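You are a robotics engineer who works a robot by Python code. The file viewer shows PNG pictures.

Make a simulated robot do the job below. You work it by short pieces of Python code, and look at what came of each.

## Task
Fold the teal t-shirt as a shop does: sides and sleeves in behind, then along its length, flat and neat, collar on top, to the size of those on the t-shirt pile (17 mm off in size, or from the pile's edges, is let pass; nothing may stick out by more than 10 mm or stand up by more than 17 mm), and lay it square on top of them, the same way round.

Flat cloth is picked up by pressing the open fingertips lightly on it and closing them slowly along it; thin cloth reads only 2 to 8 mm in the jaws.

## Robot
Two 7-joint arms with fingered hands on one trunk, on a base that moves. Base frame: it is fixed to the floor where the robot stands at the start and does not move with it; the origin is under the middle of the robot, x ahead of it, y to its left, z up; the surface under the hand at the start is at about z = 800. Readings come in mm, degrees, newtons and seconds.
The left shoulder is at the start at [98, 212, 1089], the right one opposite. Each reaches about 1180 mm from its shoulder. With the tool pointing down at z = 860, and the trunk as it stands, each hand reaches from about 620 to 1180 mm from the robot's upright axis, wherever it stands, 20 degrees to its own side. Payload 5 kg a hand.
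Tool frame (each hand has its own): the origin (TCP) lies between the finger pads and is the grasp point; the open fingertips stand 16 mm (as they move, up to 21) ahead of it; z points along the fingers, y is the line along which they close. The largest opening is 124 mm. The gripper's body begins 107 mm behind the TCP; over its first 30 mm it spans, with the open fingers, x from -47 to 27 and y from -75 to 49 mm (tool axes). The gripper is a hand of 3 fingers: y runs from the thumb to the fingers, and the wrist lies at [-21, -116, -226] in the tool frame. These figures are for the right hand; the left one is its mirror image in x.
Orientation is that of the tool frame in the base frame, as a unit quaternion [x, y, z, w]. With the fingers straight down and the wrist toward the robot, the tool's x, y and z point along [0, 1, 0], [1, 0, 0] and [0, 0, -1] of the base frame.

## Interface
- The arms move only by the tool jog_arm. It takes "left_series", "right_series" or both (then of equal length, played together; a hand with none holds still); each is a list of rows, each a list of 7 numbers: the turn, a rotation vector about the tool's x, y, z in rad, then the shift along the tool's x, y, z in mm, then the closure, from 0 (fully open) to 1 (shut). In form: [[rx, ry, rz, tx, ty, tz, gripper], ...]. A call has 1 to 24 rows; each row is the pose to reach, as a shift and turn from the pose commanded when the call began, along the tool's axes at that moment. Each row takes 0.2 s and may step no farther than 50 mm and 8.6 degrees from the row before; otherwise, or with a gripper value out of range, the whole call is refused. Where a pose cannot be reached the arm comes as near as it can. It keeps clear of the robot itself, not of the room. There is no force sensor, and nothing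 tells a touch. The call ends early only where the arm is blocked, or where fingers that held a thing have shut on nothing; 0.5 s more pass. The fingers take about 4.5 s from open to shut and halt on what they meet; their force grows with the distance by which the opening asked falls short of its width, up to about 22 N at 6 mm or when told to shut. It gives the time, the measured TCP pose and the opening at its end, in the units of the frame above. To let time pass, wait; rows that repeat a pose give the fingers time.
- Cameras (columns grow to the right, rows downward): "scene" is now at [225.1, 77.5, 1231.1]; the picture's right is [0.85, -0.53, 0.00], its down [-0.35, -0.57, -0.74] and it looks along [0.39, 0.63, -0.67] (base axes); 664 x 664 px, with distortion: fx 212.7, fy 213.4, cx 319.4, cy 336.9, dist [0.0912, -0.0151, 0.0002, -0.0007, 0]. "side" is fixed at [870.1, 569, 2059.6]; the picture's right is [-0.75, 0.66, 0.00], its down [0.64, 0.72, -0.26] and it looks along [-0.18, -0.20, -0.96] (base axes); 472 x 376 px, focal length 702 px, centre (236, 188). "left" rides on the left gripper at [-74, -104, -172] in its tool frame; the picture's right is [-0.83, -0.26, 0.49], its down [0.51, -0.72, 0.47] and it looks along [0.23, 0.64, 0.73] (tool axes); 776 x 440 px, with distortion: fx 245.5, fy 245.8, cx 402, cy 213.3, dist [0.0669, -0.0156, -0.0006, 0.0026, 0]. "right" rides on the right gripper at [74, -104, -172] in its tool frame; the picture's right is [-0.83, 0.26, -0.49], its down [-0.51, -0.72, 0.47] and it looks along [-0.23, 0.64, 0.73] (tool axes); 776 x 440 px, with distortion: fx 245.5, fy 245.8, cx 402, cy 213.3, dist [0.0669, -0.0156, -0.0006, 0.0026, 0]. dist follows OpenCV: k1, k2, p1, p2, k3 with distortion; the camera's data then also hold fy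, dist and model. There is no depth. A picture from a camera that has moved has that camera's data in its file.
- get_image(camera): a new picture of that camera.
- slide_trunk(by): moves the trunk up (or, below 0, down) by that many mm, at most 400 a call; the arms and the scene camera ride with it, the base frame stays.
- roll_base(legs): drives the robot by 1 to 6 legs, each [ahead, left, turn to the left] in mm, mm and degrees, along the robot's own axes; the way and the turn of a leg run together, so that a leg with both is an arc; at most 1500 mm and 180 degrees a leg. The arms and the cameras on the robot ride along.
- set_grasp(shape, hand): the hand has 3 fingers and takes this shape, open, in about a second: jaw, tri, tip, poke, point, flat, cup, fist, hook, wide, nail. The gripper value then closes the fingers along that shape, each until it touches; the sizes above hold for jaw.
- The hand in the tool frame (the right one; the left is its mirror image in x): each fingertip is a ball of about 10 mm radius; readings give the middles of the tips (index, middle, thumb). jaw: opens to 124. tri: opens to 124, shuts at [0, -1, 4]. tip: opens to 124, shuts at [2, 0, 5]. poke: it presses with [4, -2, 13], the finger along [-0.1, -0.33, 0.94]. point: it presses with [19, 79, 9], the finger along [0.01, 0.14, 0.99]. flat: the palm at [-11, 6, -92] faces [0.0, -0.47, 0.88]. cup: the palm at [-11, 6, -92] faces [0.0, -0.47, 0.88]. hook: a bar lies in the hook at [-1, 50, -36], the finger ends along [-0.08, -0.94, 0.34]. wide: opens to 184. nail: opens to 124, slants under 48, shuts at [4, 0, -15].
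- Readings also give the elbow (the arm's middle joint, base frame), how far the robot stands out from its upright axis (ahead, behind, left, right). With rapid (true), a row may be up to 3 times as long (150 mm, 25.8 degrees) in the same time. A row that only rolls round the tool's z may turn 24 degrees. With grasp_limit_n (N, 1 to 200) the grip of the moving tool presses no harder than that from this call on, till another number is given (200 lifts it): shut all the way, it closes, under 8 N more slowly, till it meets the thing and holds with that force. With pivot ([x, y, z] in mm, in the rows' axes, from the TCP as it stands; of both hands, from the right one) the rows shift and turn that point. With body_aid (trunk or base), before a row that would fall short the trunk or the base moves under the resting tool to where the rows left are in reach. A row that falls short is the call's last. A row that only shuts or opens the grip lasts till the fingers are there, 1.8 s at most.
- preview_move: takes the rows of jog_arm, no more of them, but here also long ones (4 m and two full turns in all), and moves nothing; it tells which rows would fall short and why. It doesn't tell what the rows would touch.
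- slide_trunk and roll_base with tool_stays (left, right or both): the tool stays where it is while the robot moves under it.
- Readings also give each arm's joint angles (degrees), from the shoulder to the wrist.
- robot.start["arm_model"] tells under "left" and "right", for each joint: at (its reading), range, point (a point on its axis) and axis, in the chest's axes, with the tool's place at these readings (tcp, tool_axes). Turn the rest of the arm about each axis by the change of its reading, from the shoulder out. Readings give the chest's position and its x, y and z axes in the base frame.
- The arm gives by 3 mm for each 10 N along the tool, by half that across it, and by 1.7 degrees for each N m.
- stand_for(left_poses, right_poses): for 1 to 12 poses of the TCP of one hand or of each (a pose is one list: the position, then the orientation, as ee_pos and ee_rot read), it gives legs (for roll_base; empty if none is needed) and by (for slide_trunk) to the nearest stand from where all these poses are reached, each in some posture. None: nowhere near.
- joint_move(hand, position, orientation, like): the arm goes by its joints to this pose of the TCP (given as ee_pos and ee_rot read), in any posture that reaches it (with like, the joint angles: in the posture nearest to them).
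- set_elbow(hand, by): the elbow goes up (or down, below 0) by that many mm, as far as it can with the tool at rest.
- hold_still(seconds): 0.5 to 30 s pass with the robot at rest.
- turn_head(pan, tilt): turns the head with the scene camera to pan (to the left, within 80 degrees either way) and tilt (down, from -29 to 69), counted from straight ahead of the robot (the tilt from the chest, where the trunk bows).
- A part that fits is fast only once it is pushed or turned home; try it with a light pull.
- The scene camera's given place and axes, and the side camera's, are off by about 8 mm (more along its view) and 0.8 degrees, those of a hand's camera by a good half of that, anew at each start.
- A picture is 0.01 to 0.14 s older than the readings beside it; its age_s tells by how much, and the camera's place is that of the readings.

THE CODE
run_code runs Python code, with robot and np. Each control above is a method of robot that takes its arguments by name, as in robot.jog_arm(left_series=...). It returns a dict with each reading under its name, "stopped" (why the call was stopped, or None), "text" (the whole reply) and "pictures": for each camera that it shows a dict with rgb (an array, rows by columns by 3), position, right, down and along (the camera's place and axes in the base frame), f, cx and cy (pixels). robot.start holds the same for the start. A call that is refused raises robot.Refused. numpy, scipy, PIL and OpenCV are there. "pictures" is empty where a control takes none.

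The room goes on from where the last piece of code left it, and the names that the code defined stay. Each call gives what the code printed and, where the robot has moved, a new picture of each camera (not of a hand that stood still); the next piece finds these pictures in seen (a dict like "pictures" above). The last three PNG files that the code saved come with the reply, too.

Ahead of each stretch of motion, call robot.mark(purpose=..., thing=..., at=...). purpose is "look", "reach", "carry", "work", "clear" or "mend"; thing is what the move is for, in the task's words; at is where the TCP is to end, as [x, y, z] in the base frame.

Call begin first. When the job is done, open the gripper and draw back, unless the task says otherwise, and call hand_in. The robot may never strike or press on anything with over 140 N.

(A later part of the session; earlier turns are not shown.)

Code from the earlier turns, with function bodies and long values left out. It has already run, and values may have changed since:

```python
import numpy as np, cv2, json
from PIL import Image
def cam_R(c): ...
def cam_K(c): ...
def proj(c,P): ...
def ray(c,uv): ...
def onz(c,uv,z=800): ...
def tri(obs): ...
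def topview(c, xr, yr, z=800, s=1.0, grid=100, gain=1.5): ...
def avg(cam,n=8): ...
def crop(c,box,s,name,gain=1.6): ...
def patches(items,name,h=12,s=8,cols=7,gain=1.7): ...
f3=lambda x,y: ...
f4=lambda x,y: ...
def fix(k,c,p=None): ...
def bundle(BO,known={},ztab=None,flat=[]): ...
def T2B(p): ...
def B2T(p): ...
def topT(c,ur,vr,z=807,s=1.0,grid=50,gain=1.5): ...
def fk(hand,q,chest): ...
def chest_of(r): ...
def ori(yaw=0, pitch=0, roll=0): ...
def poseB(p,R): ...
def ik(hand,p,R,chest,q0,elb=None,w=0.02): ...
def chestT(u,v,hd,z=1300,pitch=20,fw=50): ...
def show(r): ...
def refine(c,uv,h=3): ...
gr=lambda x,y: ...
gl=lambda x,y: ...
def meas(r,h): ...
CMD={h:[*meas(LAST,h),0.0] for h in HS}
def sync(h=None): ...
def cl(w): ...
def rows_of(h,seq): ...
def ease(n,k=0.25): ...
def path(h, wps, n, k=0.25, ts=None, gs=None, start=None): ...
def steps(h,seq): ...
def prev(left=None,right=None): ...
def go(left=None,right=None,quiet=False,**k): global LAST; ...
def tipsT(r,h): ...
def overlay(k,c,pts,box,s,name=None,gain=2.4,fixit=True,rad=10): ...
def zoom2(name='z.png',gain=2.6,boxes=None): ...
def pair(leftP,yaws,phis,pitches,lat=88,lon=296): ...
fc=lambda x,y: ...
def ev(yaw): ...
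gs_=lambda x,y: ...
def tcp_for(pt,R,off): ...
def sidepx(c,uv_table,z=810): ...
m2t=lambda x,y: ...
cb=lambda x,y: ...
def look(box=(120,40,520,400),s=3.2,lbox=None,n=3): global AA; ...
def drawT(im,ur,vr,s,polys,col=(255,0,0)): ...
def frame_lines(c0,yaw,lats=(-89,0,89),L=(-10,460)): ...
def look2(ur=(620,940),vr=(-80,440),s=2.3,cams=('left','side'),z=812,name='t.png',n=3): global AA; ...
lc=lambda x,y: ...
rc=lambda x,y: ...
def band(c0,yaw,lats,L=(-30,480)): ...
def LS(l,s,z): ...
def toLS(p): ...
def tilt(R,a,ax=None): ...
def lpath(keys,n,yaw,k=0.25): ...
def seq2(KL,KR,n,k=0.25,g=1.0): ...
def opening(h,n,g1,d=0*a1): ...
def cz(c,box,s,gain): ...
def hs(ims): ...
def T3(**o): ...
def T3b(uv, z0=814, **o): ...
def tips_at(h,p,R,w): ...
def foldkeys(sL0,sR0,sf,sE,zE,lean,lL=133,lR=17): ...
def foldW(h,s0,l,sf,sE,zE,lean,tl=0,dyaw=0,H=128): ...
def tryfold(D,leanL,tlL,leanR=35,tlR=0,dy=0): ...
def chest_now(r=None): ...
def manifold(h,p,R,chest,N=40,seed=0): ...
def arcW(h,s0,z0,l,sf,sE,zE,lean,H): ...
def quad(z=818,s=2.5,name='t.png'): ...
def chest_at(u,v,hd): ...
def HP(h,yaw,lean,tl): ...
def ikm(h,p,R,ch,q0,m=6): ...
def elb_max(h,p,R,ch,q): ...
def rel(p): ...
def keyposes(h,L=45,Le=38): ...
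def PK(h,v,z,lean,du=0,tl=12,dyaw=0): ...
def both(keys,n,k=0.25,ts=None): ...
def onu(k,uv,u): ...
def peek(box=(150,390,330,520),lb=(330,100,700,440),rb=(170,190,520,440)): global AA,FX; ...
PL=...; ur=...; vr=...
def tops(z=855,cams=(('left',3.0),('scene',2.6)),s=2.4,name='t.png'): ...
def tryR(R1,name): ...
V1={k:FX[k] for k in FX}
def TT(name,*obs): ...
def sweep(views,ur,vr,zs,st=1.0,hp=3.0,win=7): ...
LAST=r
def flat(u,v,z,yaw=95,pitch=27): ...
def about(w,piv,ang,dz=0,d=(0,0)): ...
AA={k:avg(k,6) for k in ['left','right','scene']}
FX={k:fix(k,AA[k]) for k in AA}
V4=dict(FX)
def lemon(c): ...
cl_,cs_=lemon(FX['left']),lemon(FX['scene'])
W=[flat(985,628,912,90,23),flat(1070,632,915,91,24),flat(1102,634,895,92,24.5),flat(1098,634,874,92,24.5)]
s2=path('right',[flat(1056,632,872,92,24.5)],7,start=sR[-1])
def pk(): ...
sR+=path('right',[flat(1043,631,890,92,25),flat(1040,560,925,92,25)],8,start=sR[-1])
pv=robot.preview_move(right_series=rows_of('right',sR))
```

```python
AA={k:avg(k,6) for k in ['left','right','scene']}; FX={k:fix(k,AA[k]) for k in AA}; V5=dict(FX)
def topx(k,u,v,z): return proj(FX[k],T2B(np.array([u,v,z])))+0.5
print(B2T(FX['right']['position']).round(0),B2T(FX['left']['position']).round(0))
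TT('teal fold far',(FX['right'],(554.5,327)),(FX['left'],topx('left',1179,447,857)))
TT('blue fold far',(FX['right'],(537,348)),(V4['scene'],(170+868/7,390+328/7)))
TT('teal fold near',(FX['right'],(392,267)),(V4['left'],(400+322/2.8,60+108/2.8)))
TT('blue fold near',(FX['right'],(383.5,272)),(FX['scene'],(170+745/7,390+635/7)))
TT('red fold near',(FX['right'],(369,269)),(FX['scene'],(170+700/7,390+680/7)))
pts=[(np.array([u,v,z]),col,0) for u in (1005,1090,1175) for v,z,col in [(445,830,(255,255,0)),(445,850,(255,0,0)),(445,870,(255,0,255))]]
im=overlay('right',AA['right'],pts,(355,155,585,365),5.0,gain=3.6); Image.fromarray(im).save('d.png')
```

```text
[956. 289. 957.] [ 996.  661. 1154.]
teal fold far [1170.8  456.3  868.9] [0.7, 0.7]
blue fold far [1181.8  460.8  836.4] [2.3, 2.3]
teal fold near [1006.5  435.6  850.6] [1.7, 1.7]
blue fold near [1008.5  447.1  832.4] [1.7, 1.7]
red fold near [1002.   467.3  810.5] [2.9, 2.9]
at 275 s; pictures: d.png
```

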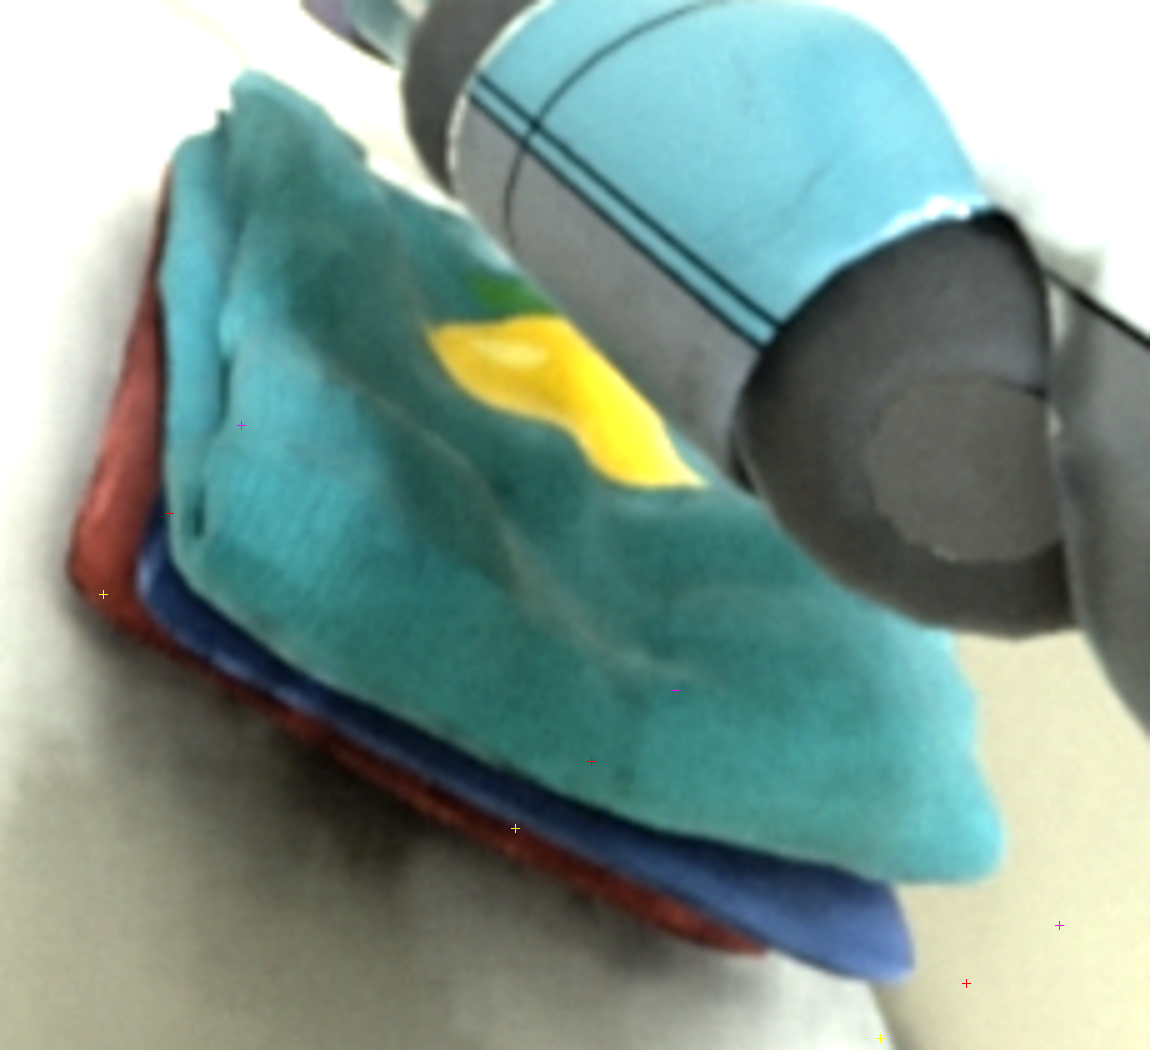

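```python
import inspect
pk()
print(CMD)
```

```text
{'left': [array([1138.,  600., 1000.]), array([[ 0.93611681,  0.15056663,  0.31782859],
       [ 0.08189961, -0.97220397,  0.21934425],
       [ 0.34202014, -0.1793018 , -0.92242782]]), 0.5967741935483871], 'right': [array([1029.29581831,  451.04888695,  847.2573125 ]), array([[-9.99390827e-01, -3.16296856e-02, -1.47491646e-02],
       [-3.48994967e-02,  9.05755689e-01,  4.22360814e-01],
       [-8.67361738e-19,  4.22618262e-01, -9.06307787e-01]]), 0.0]}
at 275 s; pictures: c.png, b.png
```

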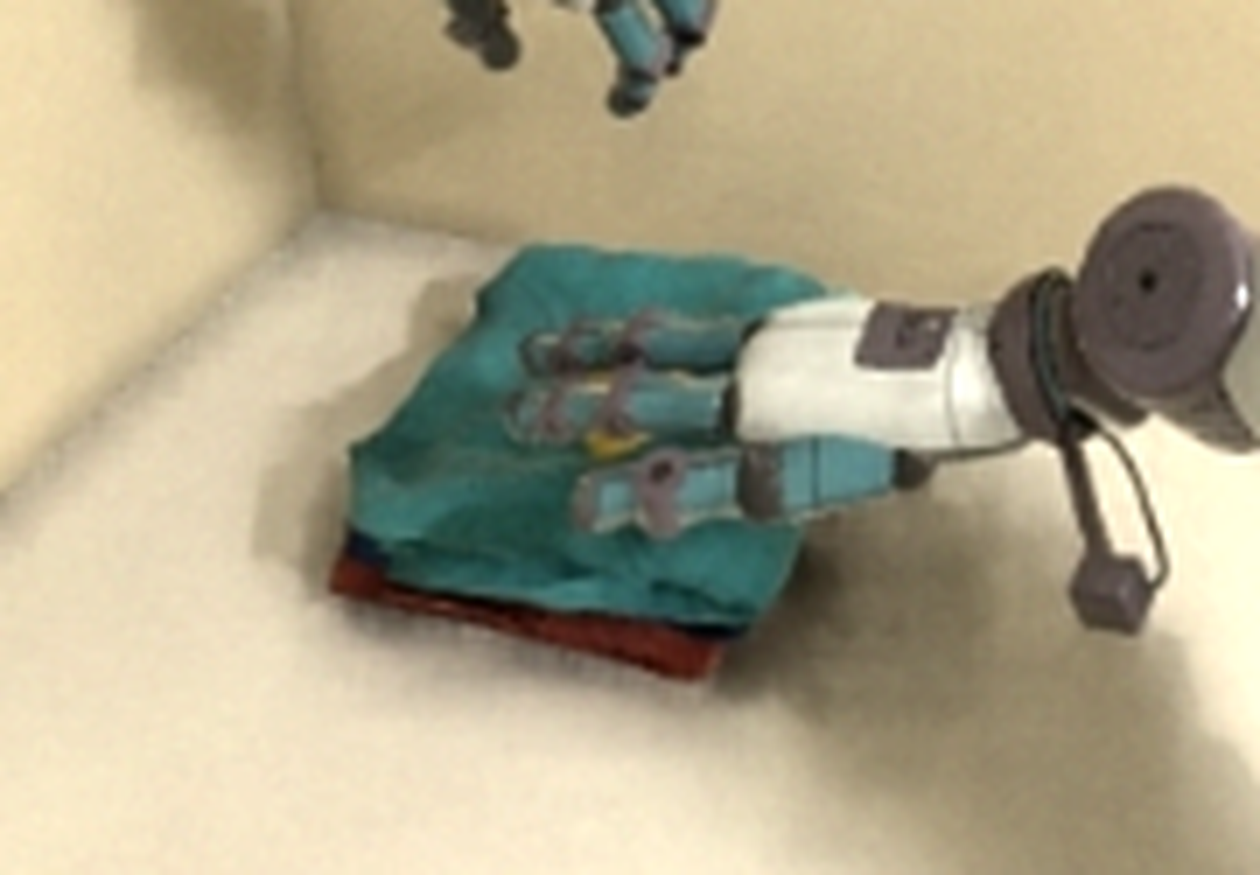

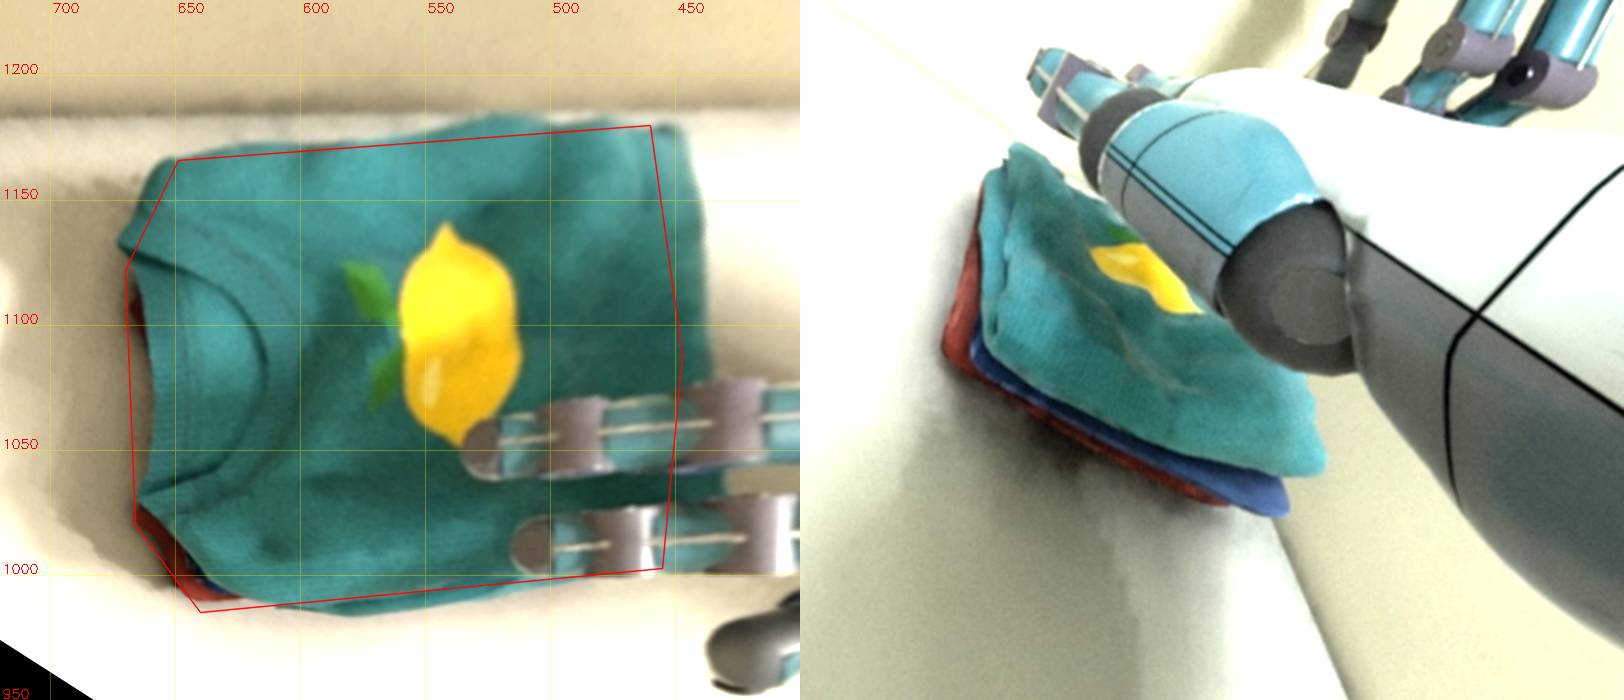

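```python
print(tipsT(LAST,'right') if 'right_fingertips' in LAST else None)
w1=flat(1150,578,895,84,25); w2=flat(1157,580,860,83,25); w3=flat(1158,565,890,83,25); w4=flat(1161,520,888,83,25); w5=flat(1162,508,860,83,25); w6=flat(1150,495,895,84,25)
s1=path('right',[w1,w2],9,ts=[0,0.68,1]); s1+= [s1[-1]]
s2=path('right',[w3,w4,w5],9,ts=[0,0.35,0.65,1],start=w2); s2+=[s2[-1]]
print(steps('right',s1+s2) if 'steps' in globals() else '')
print(robot.preview_move(right_series=rows_of('right',s1+s2))['text'])
for w in (w2,w5):
    p,R,_=w
    print('wrist',(p+R@np.array([-21,-116,-226])).round(0),'cam',(p+R@np.array([74,-104,-172])).round(0))
```

```text
[[1009.41405089  545.51119159  925.41842549]
 [1039.75324803  559.95122529  925.74788533]
 [ 976.51142255  487.50539781  929.50069649]]
(np.float64(25.1), np.float64(1.6))
every row is in reach
right fingertips at the last pose, as now bent (base frame): [[850.0, 896.0, 860.0], [877.0, 917.0, 859.0], [832.0, 832.0, 864.0]]
wrist [1126.  272.  938.] cam [1036.  317.  894.]
wrist [1131.  200.  938.] cam [1041.  245.  894.]
at 275 s; pictures: scene, side
```

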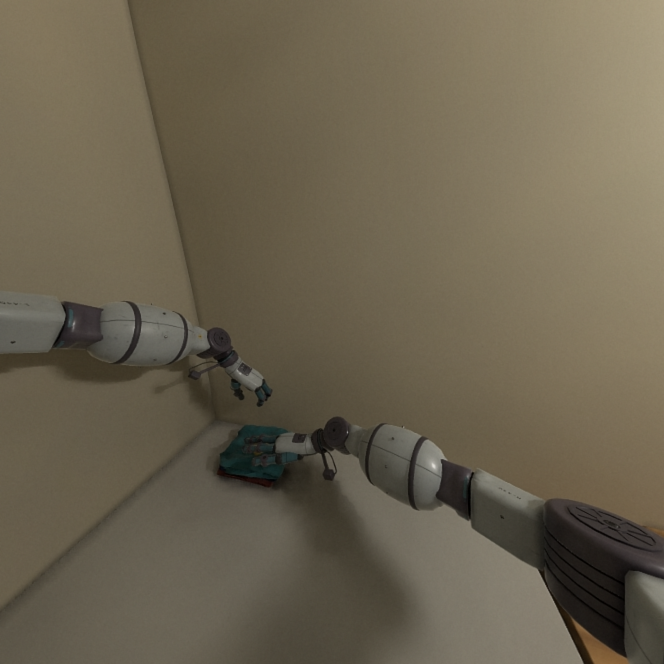

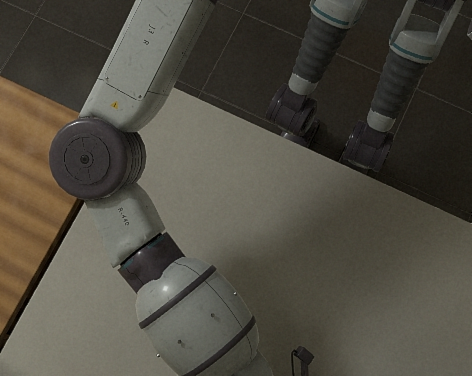

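```python
robot.mark(purpose='work',thing='teal t-shirt',at=[float(x) for x in T2B(w5[0])])
r=go(right=s1+s2)
w6=flat(1156,490,893,83,25); w7=flat(1125,405,895,78,25)
s3=path('right',[w6,w7],7,ts=[0,0.3,1])
print(steps('right',s3), robot.preview_move(right_series=rows_of('right',s3))['text'])
robot.mark(purpose='reach',thing='teal t-shirt',at=[float(x) for x in T2B(w7[0])])
r=go(right=s3)
print(tipsT(r,'right'))
pk()
```

```text
t 279.1 stopped: None
  right [1134.5  402.   782.9] err [ 0.1 -0.   0.6] [-0.1 -0.  -0. ] w 0.0 elb [ 827. -101. 1051.] q [88.0, 6.0, -84.0, 55.0, 125.0, -35.0, -71.0] tips [[16.3, 118.9, -30.0], [-14.5, 131.2, -24.6], [51.1, 69.1, -57.8]]
(np.float64(26.8), np.float64(1.2)) every row is in reach
right fingertips at the last pose, as now bent (base frame): [[854.0, 789.0, 895.0], [882.0, 808.0, 895.0], [830.0, 726.0, 899.0]]
t 281.1 stopped: None
  right [1087.6  301.7  817.9] err [-0.7 -0.2  0.6] [-0.2 -0.   0.2] w 0.0 elb [ 813. -241. 1090.] q [92.0, 23.0, -92.0, 80.0, 120.0, -24.0, -56.0] tips [[16.3, 118.9, -30.0], [-14.5, 131.2, -24.6], [51.1, 69.1, -57.8]]
[[1090.99522828  398.32010589  895.03727713]
 [1123.88831064  405.17938633  895.32951775]
 [1045.31318705  349.75379941  899.32504849]]
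at 281 s; pictures: scene, right, side, c.png, b.png
```

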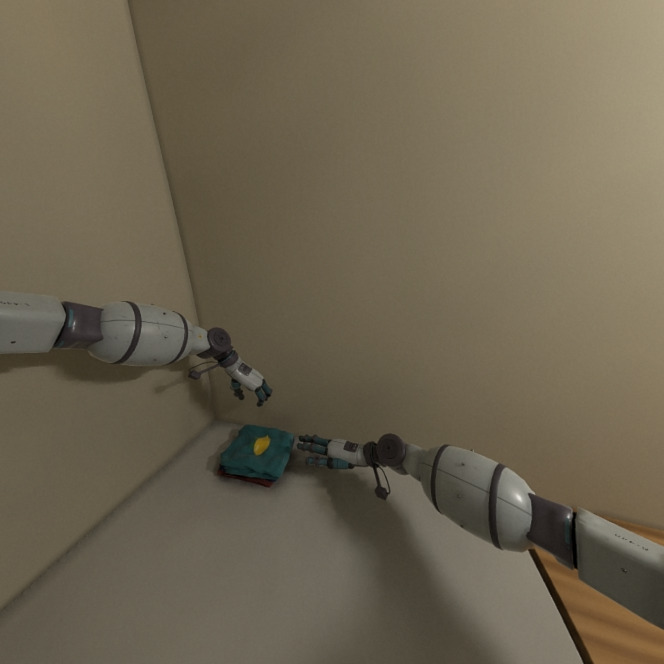

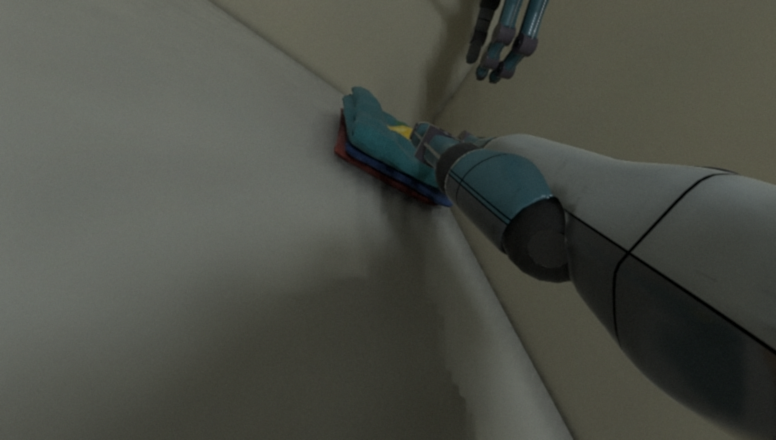

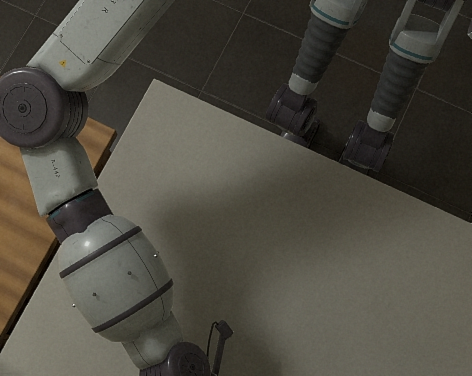

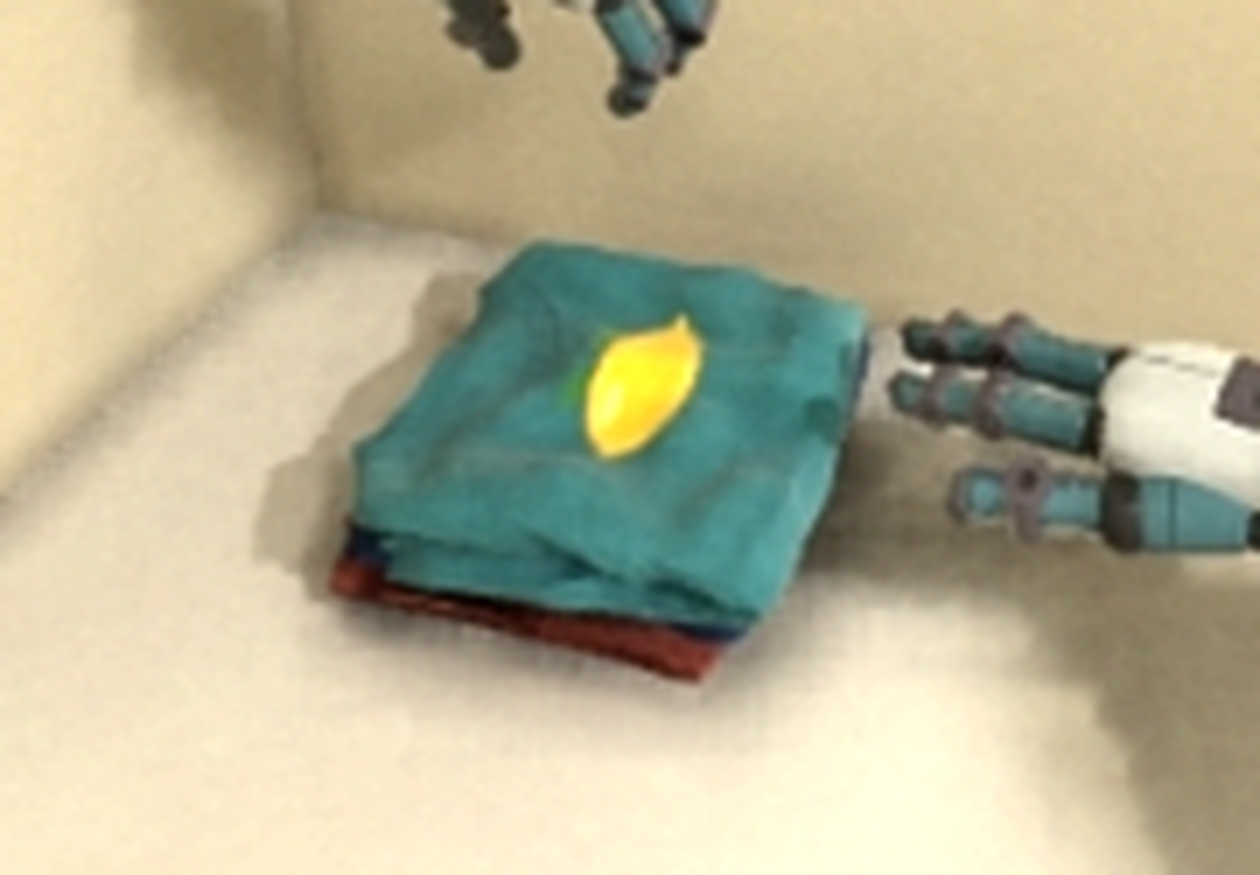

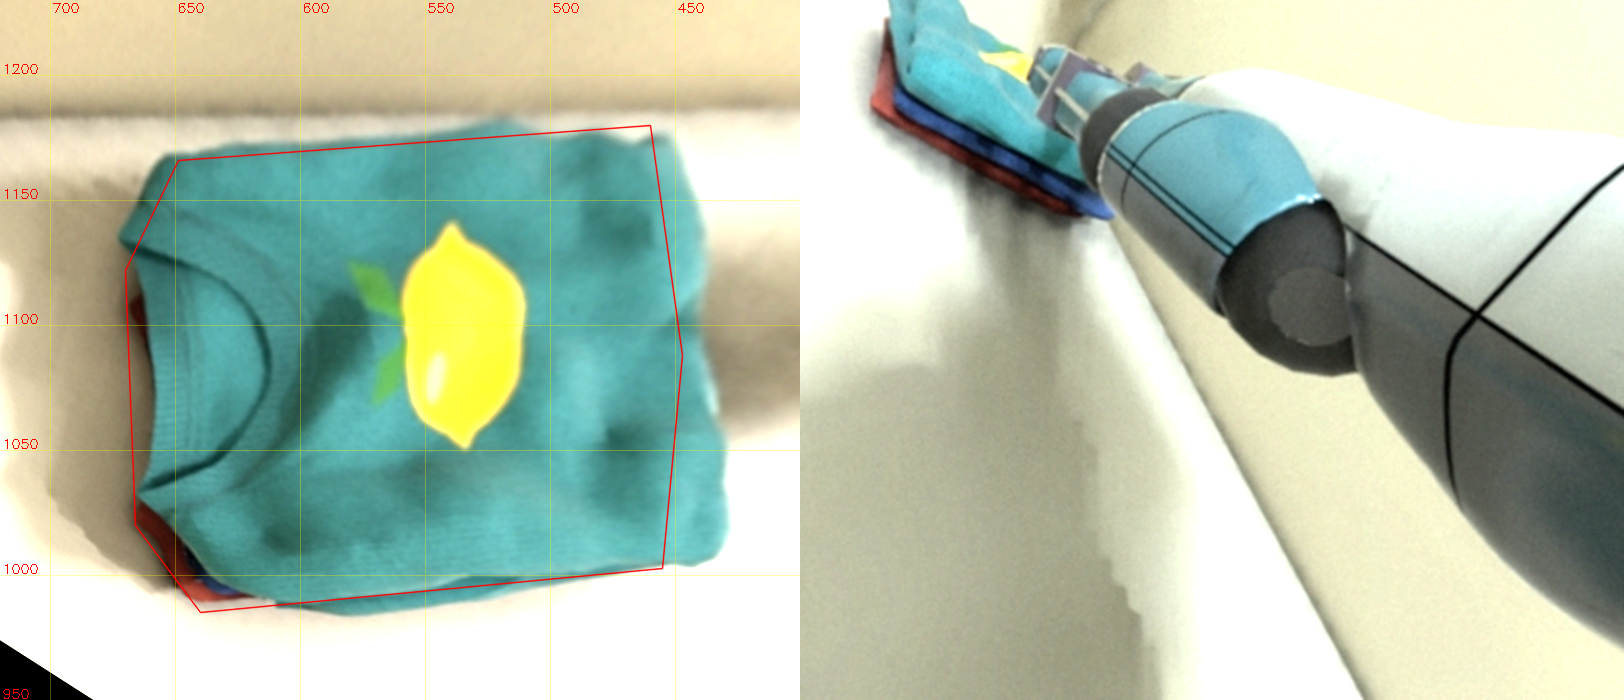

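```python
for k in FX: print(k,B2T(np.array(FX[k]['position'],float)).round(0))
Image.fromarray(cz(AA['right'],(320,70,470,220),7,3.4)).save('a.png')
Image.fromarray(cz(AA['scene'],(255,420,315,495),14,2.6)).save('c.png')
for nm,p in [('bn',(1008,447,832)),('bf',(1182,461,832)),('tn',(1006,436,851))]:
    print(nm,{k:topx(k,*p).round(1) for k in FX})
```

```text
left [ 996.  661. 1154.]
right [978. 162. 928.]
scene [ 551.  166. 1467.]
bn {'left': array([522.3, 112.4]), 'right': array([342.7, 145.7]), 'scene': array([276.5, 480.3])}
bf {'left': array([429.5, 195.8]), 'right': array([450.5, 203.1]), 'scene': array([294.6, 437.4])}
tn {'left': array([514. ,  99.1]), 'right': array([348.5, 133.3]), 'scene': array([279.1, 476.9])}
at 281 s; pictures: a.png, c.png
```

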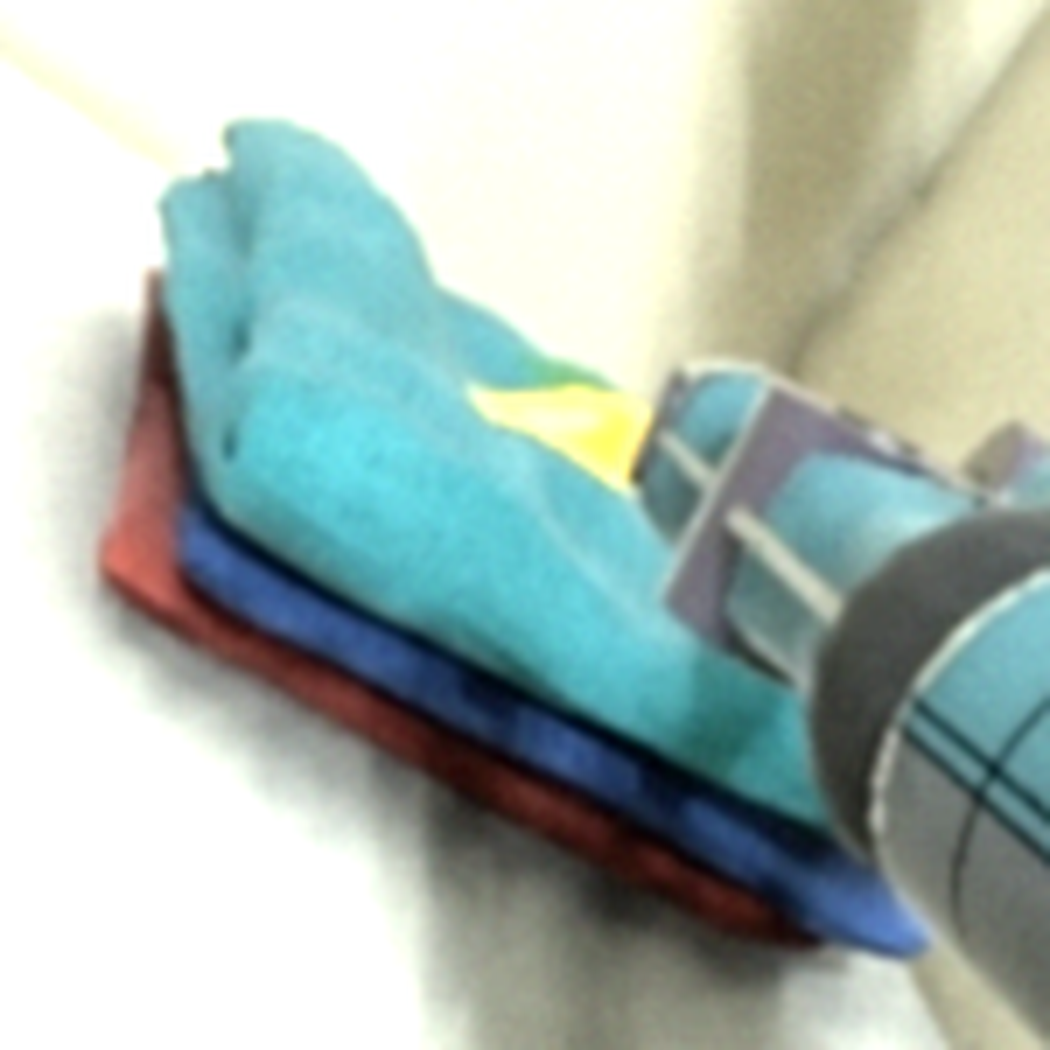

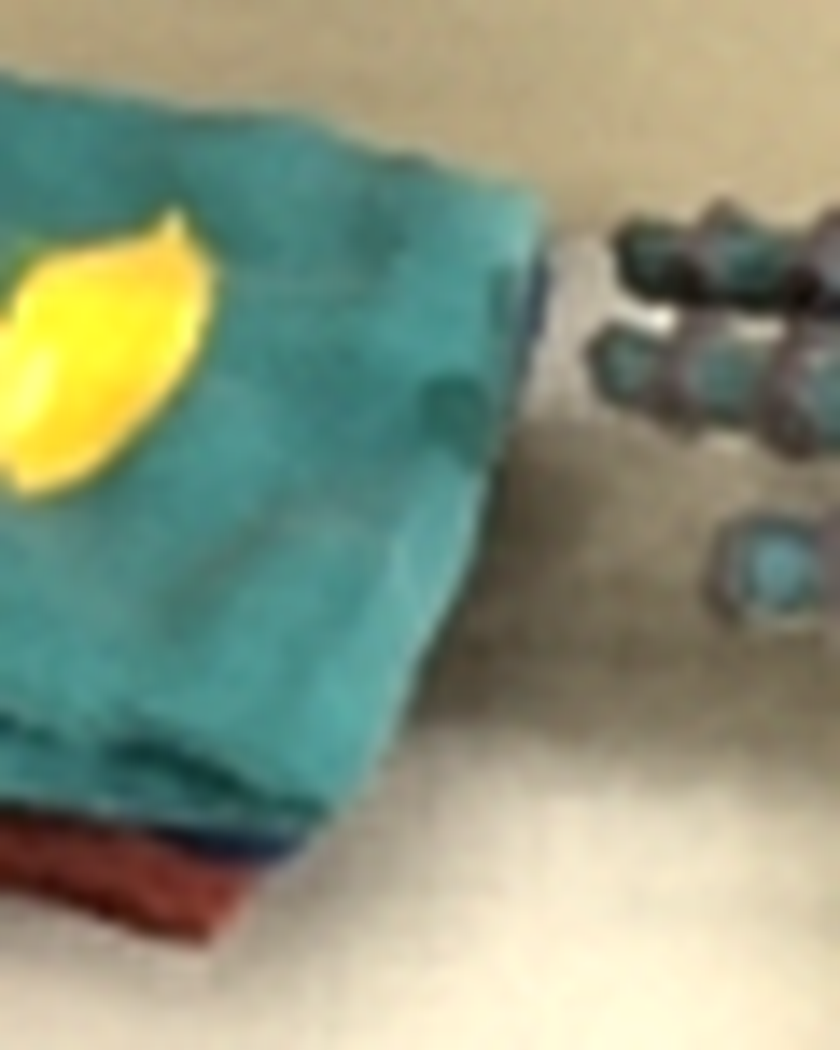

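```python
a1=flat(1062,402,866,76,25); a2=flat(1052,412,852,75,25); a3=flat(1055,442,851.5,75,25)
s1=path('right',[a1,a2,a3],12,ts=[0,0.45,0.62,1]); s1+=[s1[-1]]
a4=flat(1052,425,853,75,25); a5=flat(1062,395,885,77,25)
s2=path('right',[a4,a5],6,ts=[0,0.4,1],start=a3)
print(steps('right',s1+s2), robot.preview_move(right_series=rows_of('right',s1+s2))['text'])
for w in (a2,a3):
    p,R,_=w
    print([ (p+R@np.array(t)).round(1) for t in LAST['right_fingertips']],'cam',(p+R@np.array([74,-104,-172])).round(0))
robot.mark(purpose='work',thing='teal t-shirt',at=[float(x) for x in T2B(a3[0])])
r=go(right=s1); print(tipsT(r,'right'))
pk()
```

```text
(np.float64(18.6), np.float64(0.7)) every row is in reach
right fingertips at the last pose, as now bent (base frame): [[800.0, 756.0, 885.0], [828.0, 775.0, 885.0], [775.0, 694.0, 889.0]]
[array([1018.8,  407. ,  851.7]), array([1052.,  412.,  852.]), array([970.4, 361.1, 855.8])] cam [895. 169. 886.]
[array([1021.8,  437. ,  851.2]), array([1055. ,  442. ,  851.5]), array([973.4, 391.1, 855.3])] cam [898. 199. 886.]
t 284.8 stopped: None
  right [1013.   341.2  773.9] err [0.1 0.3 0.1] [0.1 0.1 0.3] w 0.0 elb [ 834. -223. 1132.] q [99.0, 21.0, -111.0, 88.0, 124.0, -3.0, -50.0] tips [[16.3, 118.9, -30.0], [-14.5, 131.2, -24.6], [51.1, 69.1, -57.8]]
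[[1021.46773209  437.09962392  851.5752011 ]
 [1054.66703382  442.27807674  851.85802847]
 [ 973.38329546  390.89190797  855.6561251 ]]
at 285 s; pictures: scene, right, side, c.png, b.png
```

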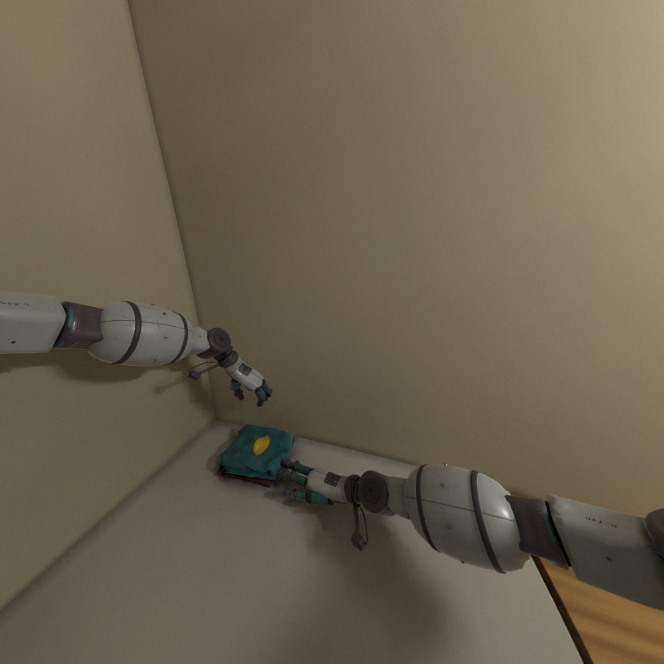

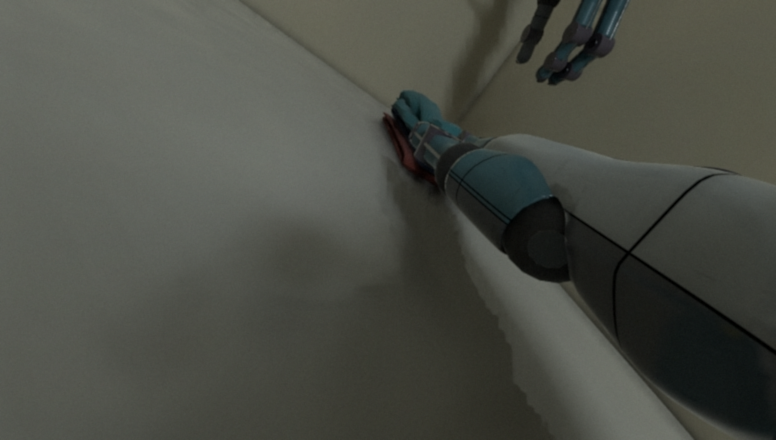

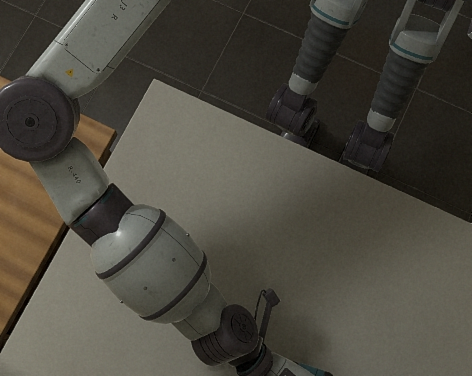

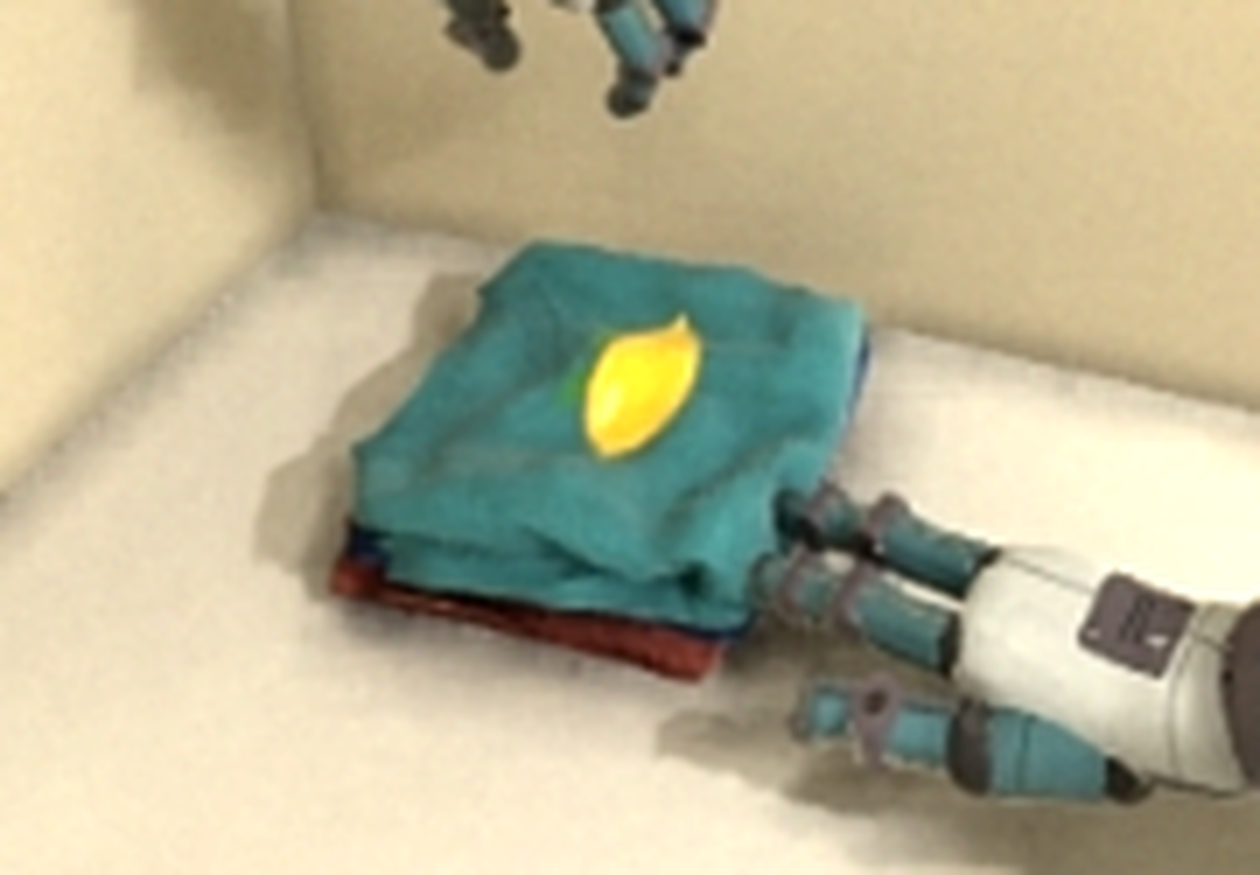

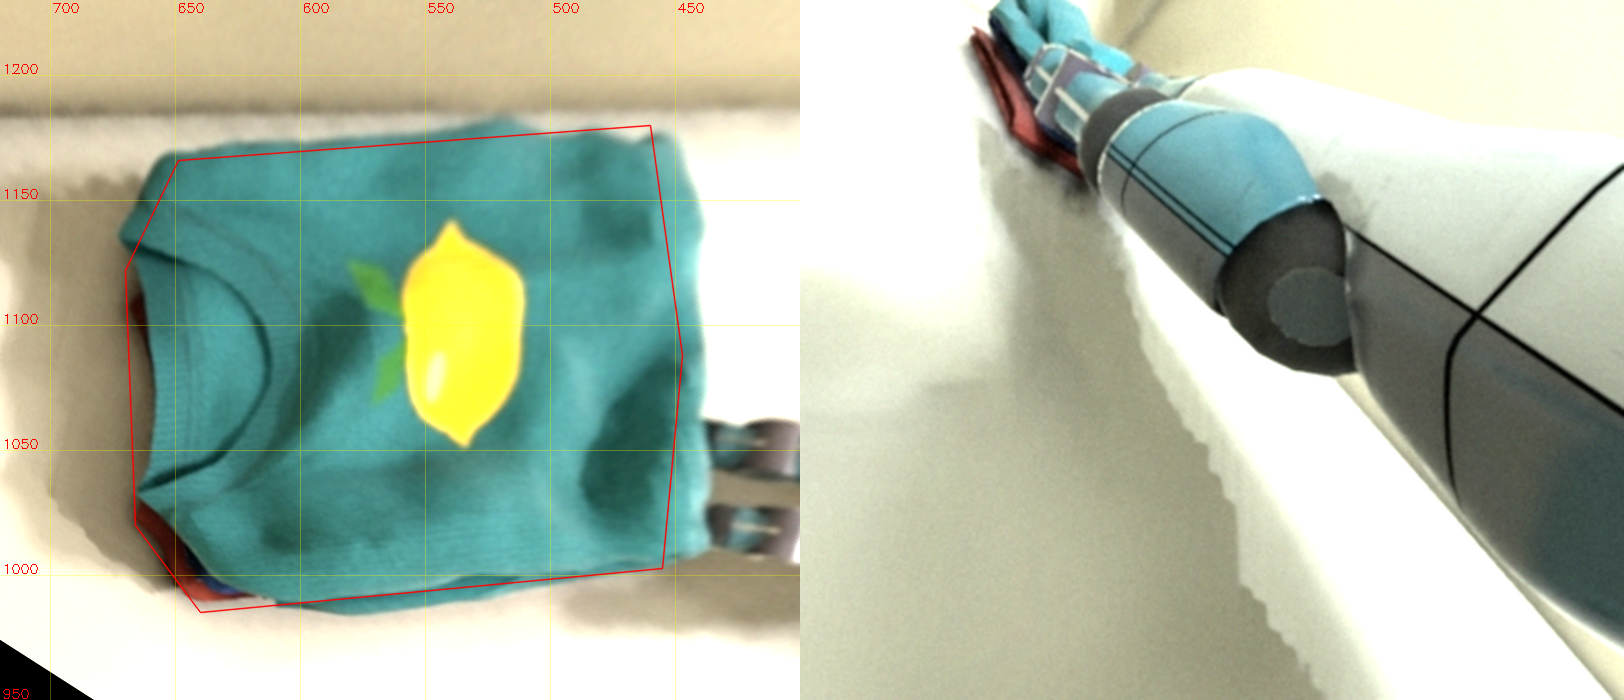

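```python
a4=flat(1054,424,854,76,25); a5=flat(1085,400,897,84,25)
s2=path('right',[a4,a5],7,ts=[0,0.35,1])
print(steps('right',s2), robot.preview_move(right_series=rows_of('right',s2))['text'])
robot.mark(purpose='clear',thing='teal t-shirt',at=[float(x) for x in T2B(a5[0])])
r=go(right=s2); print(tipsT(r,'right'))
pk()
Image.fromarray(cz(AA['right'],(300,50,470,220),6,3.4)).save('a.png')
```

```text
(np.float64(23.9), np.float64(2.1)) every row is in reach
right fingertips at the last pose, as now bent (base frame): [[821.0, 766.0, 897.0], [847.0, 788.0, 896.0], [804.0, 702.0, 901.0]]
t 286.6 stopped: None
  right [1059.1  293.2  819.2] err [-0.1 -0.4 -0.1] [-0. -0.  0.] w 0.0 elb [ 810. -253. 1095.] q [93.0, 25.0, -93.0, 82.0, 127.0, -27.0, -65.0] tips [[16.3, 118.9, -30.0], [-14.5, 131.2, -24.6], [51.1, 69.1, -57.8]]
[[1052.72850585  389.50752544  896.58228516]
 [1084.76087907  399.65203825  896.9077467 ]
 [1012.18247712  336.56630062  900.72550474]]
at 287 s; pictures: scene, right, side, c.png, b.png, a.png
```

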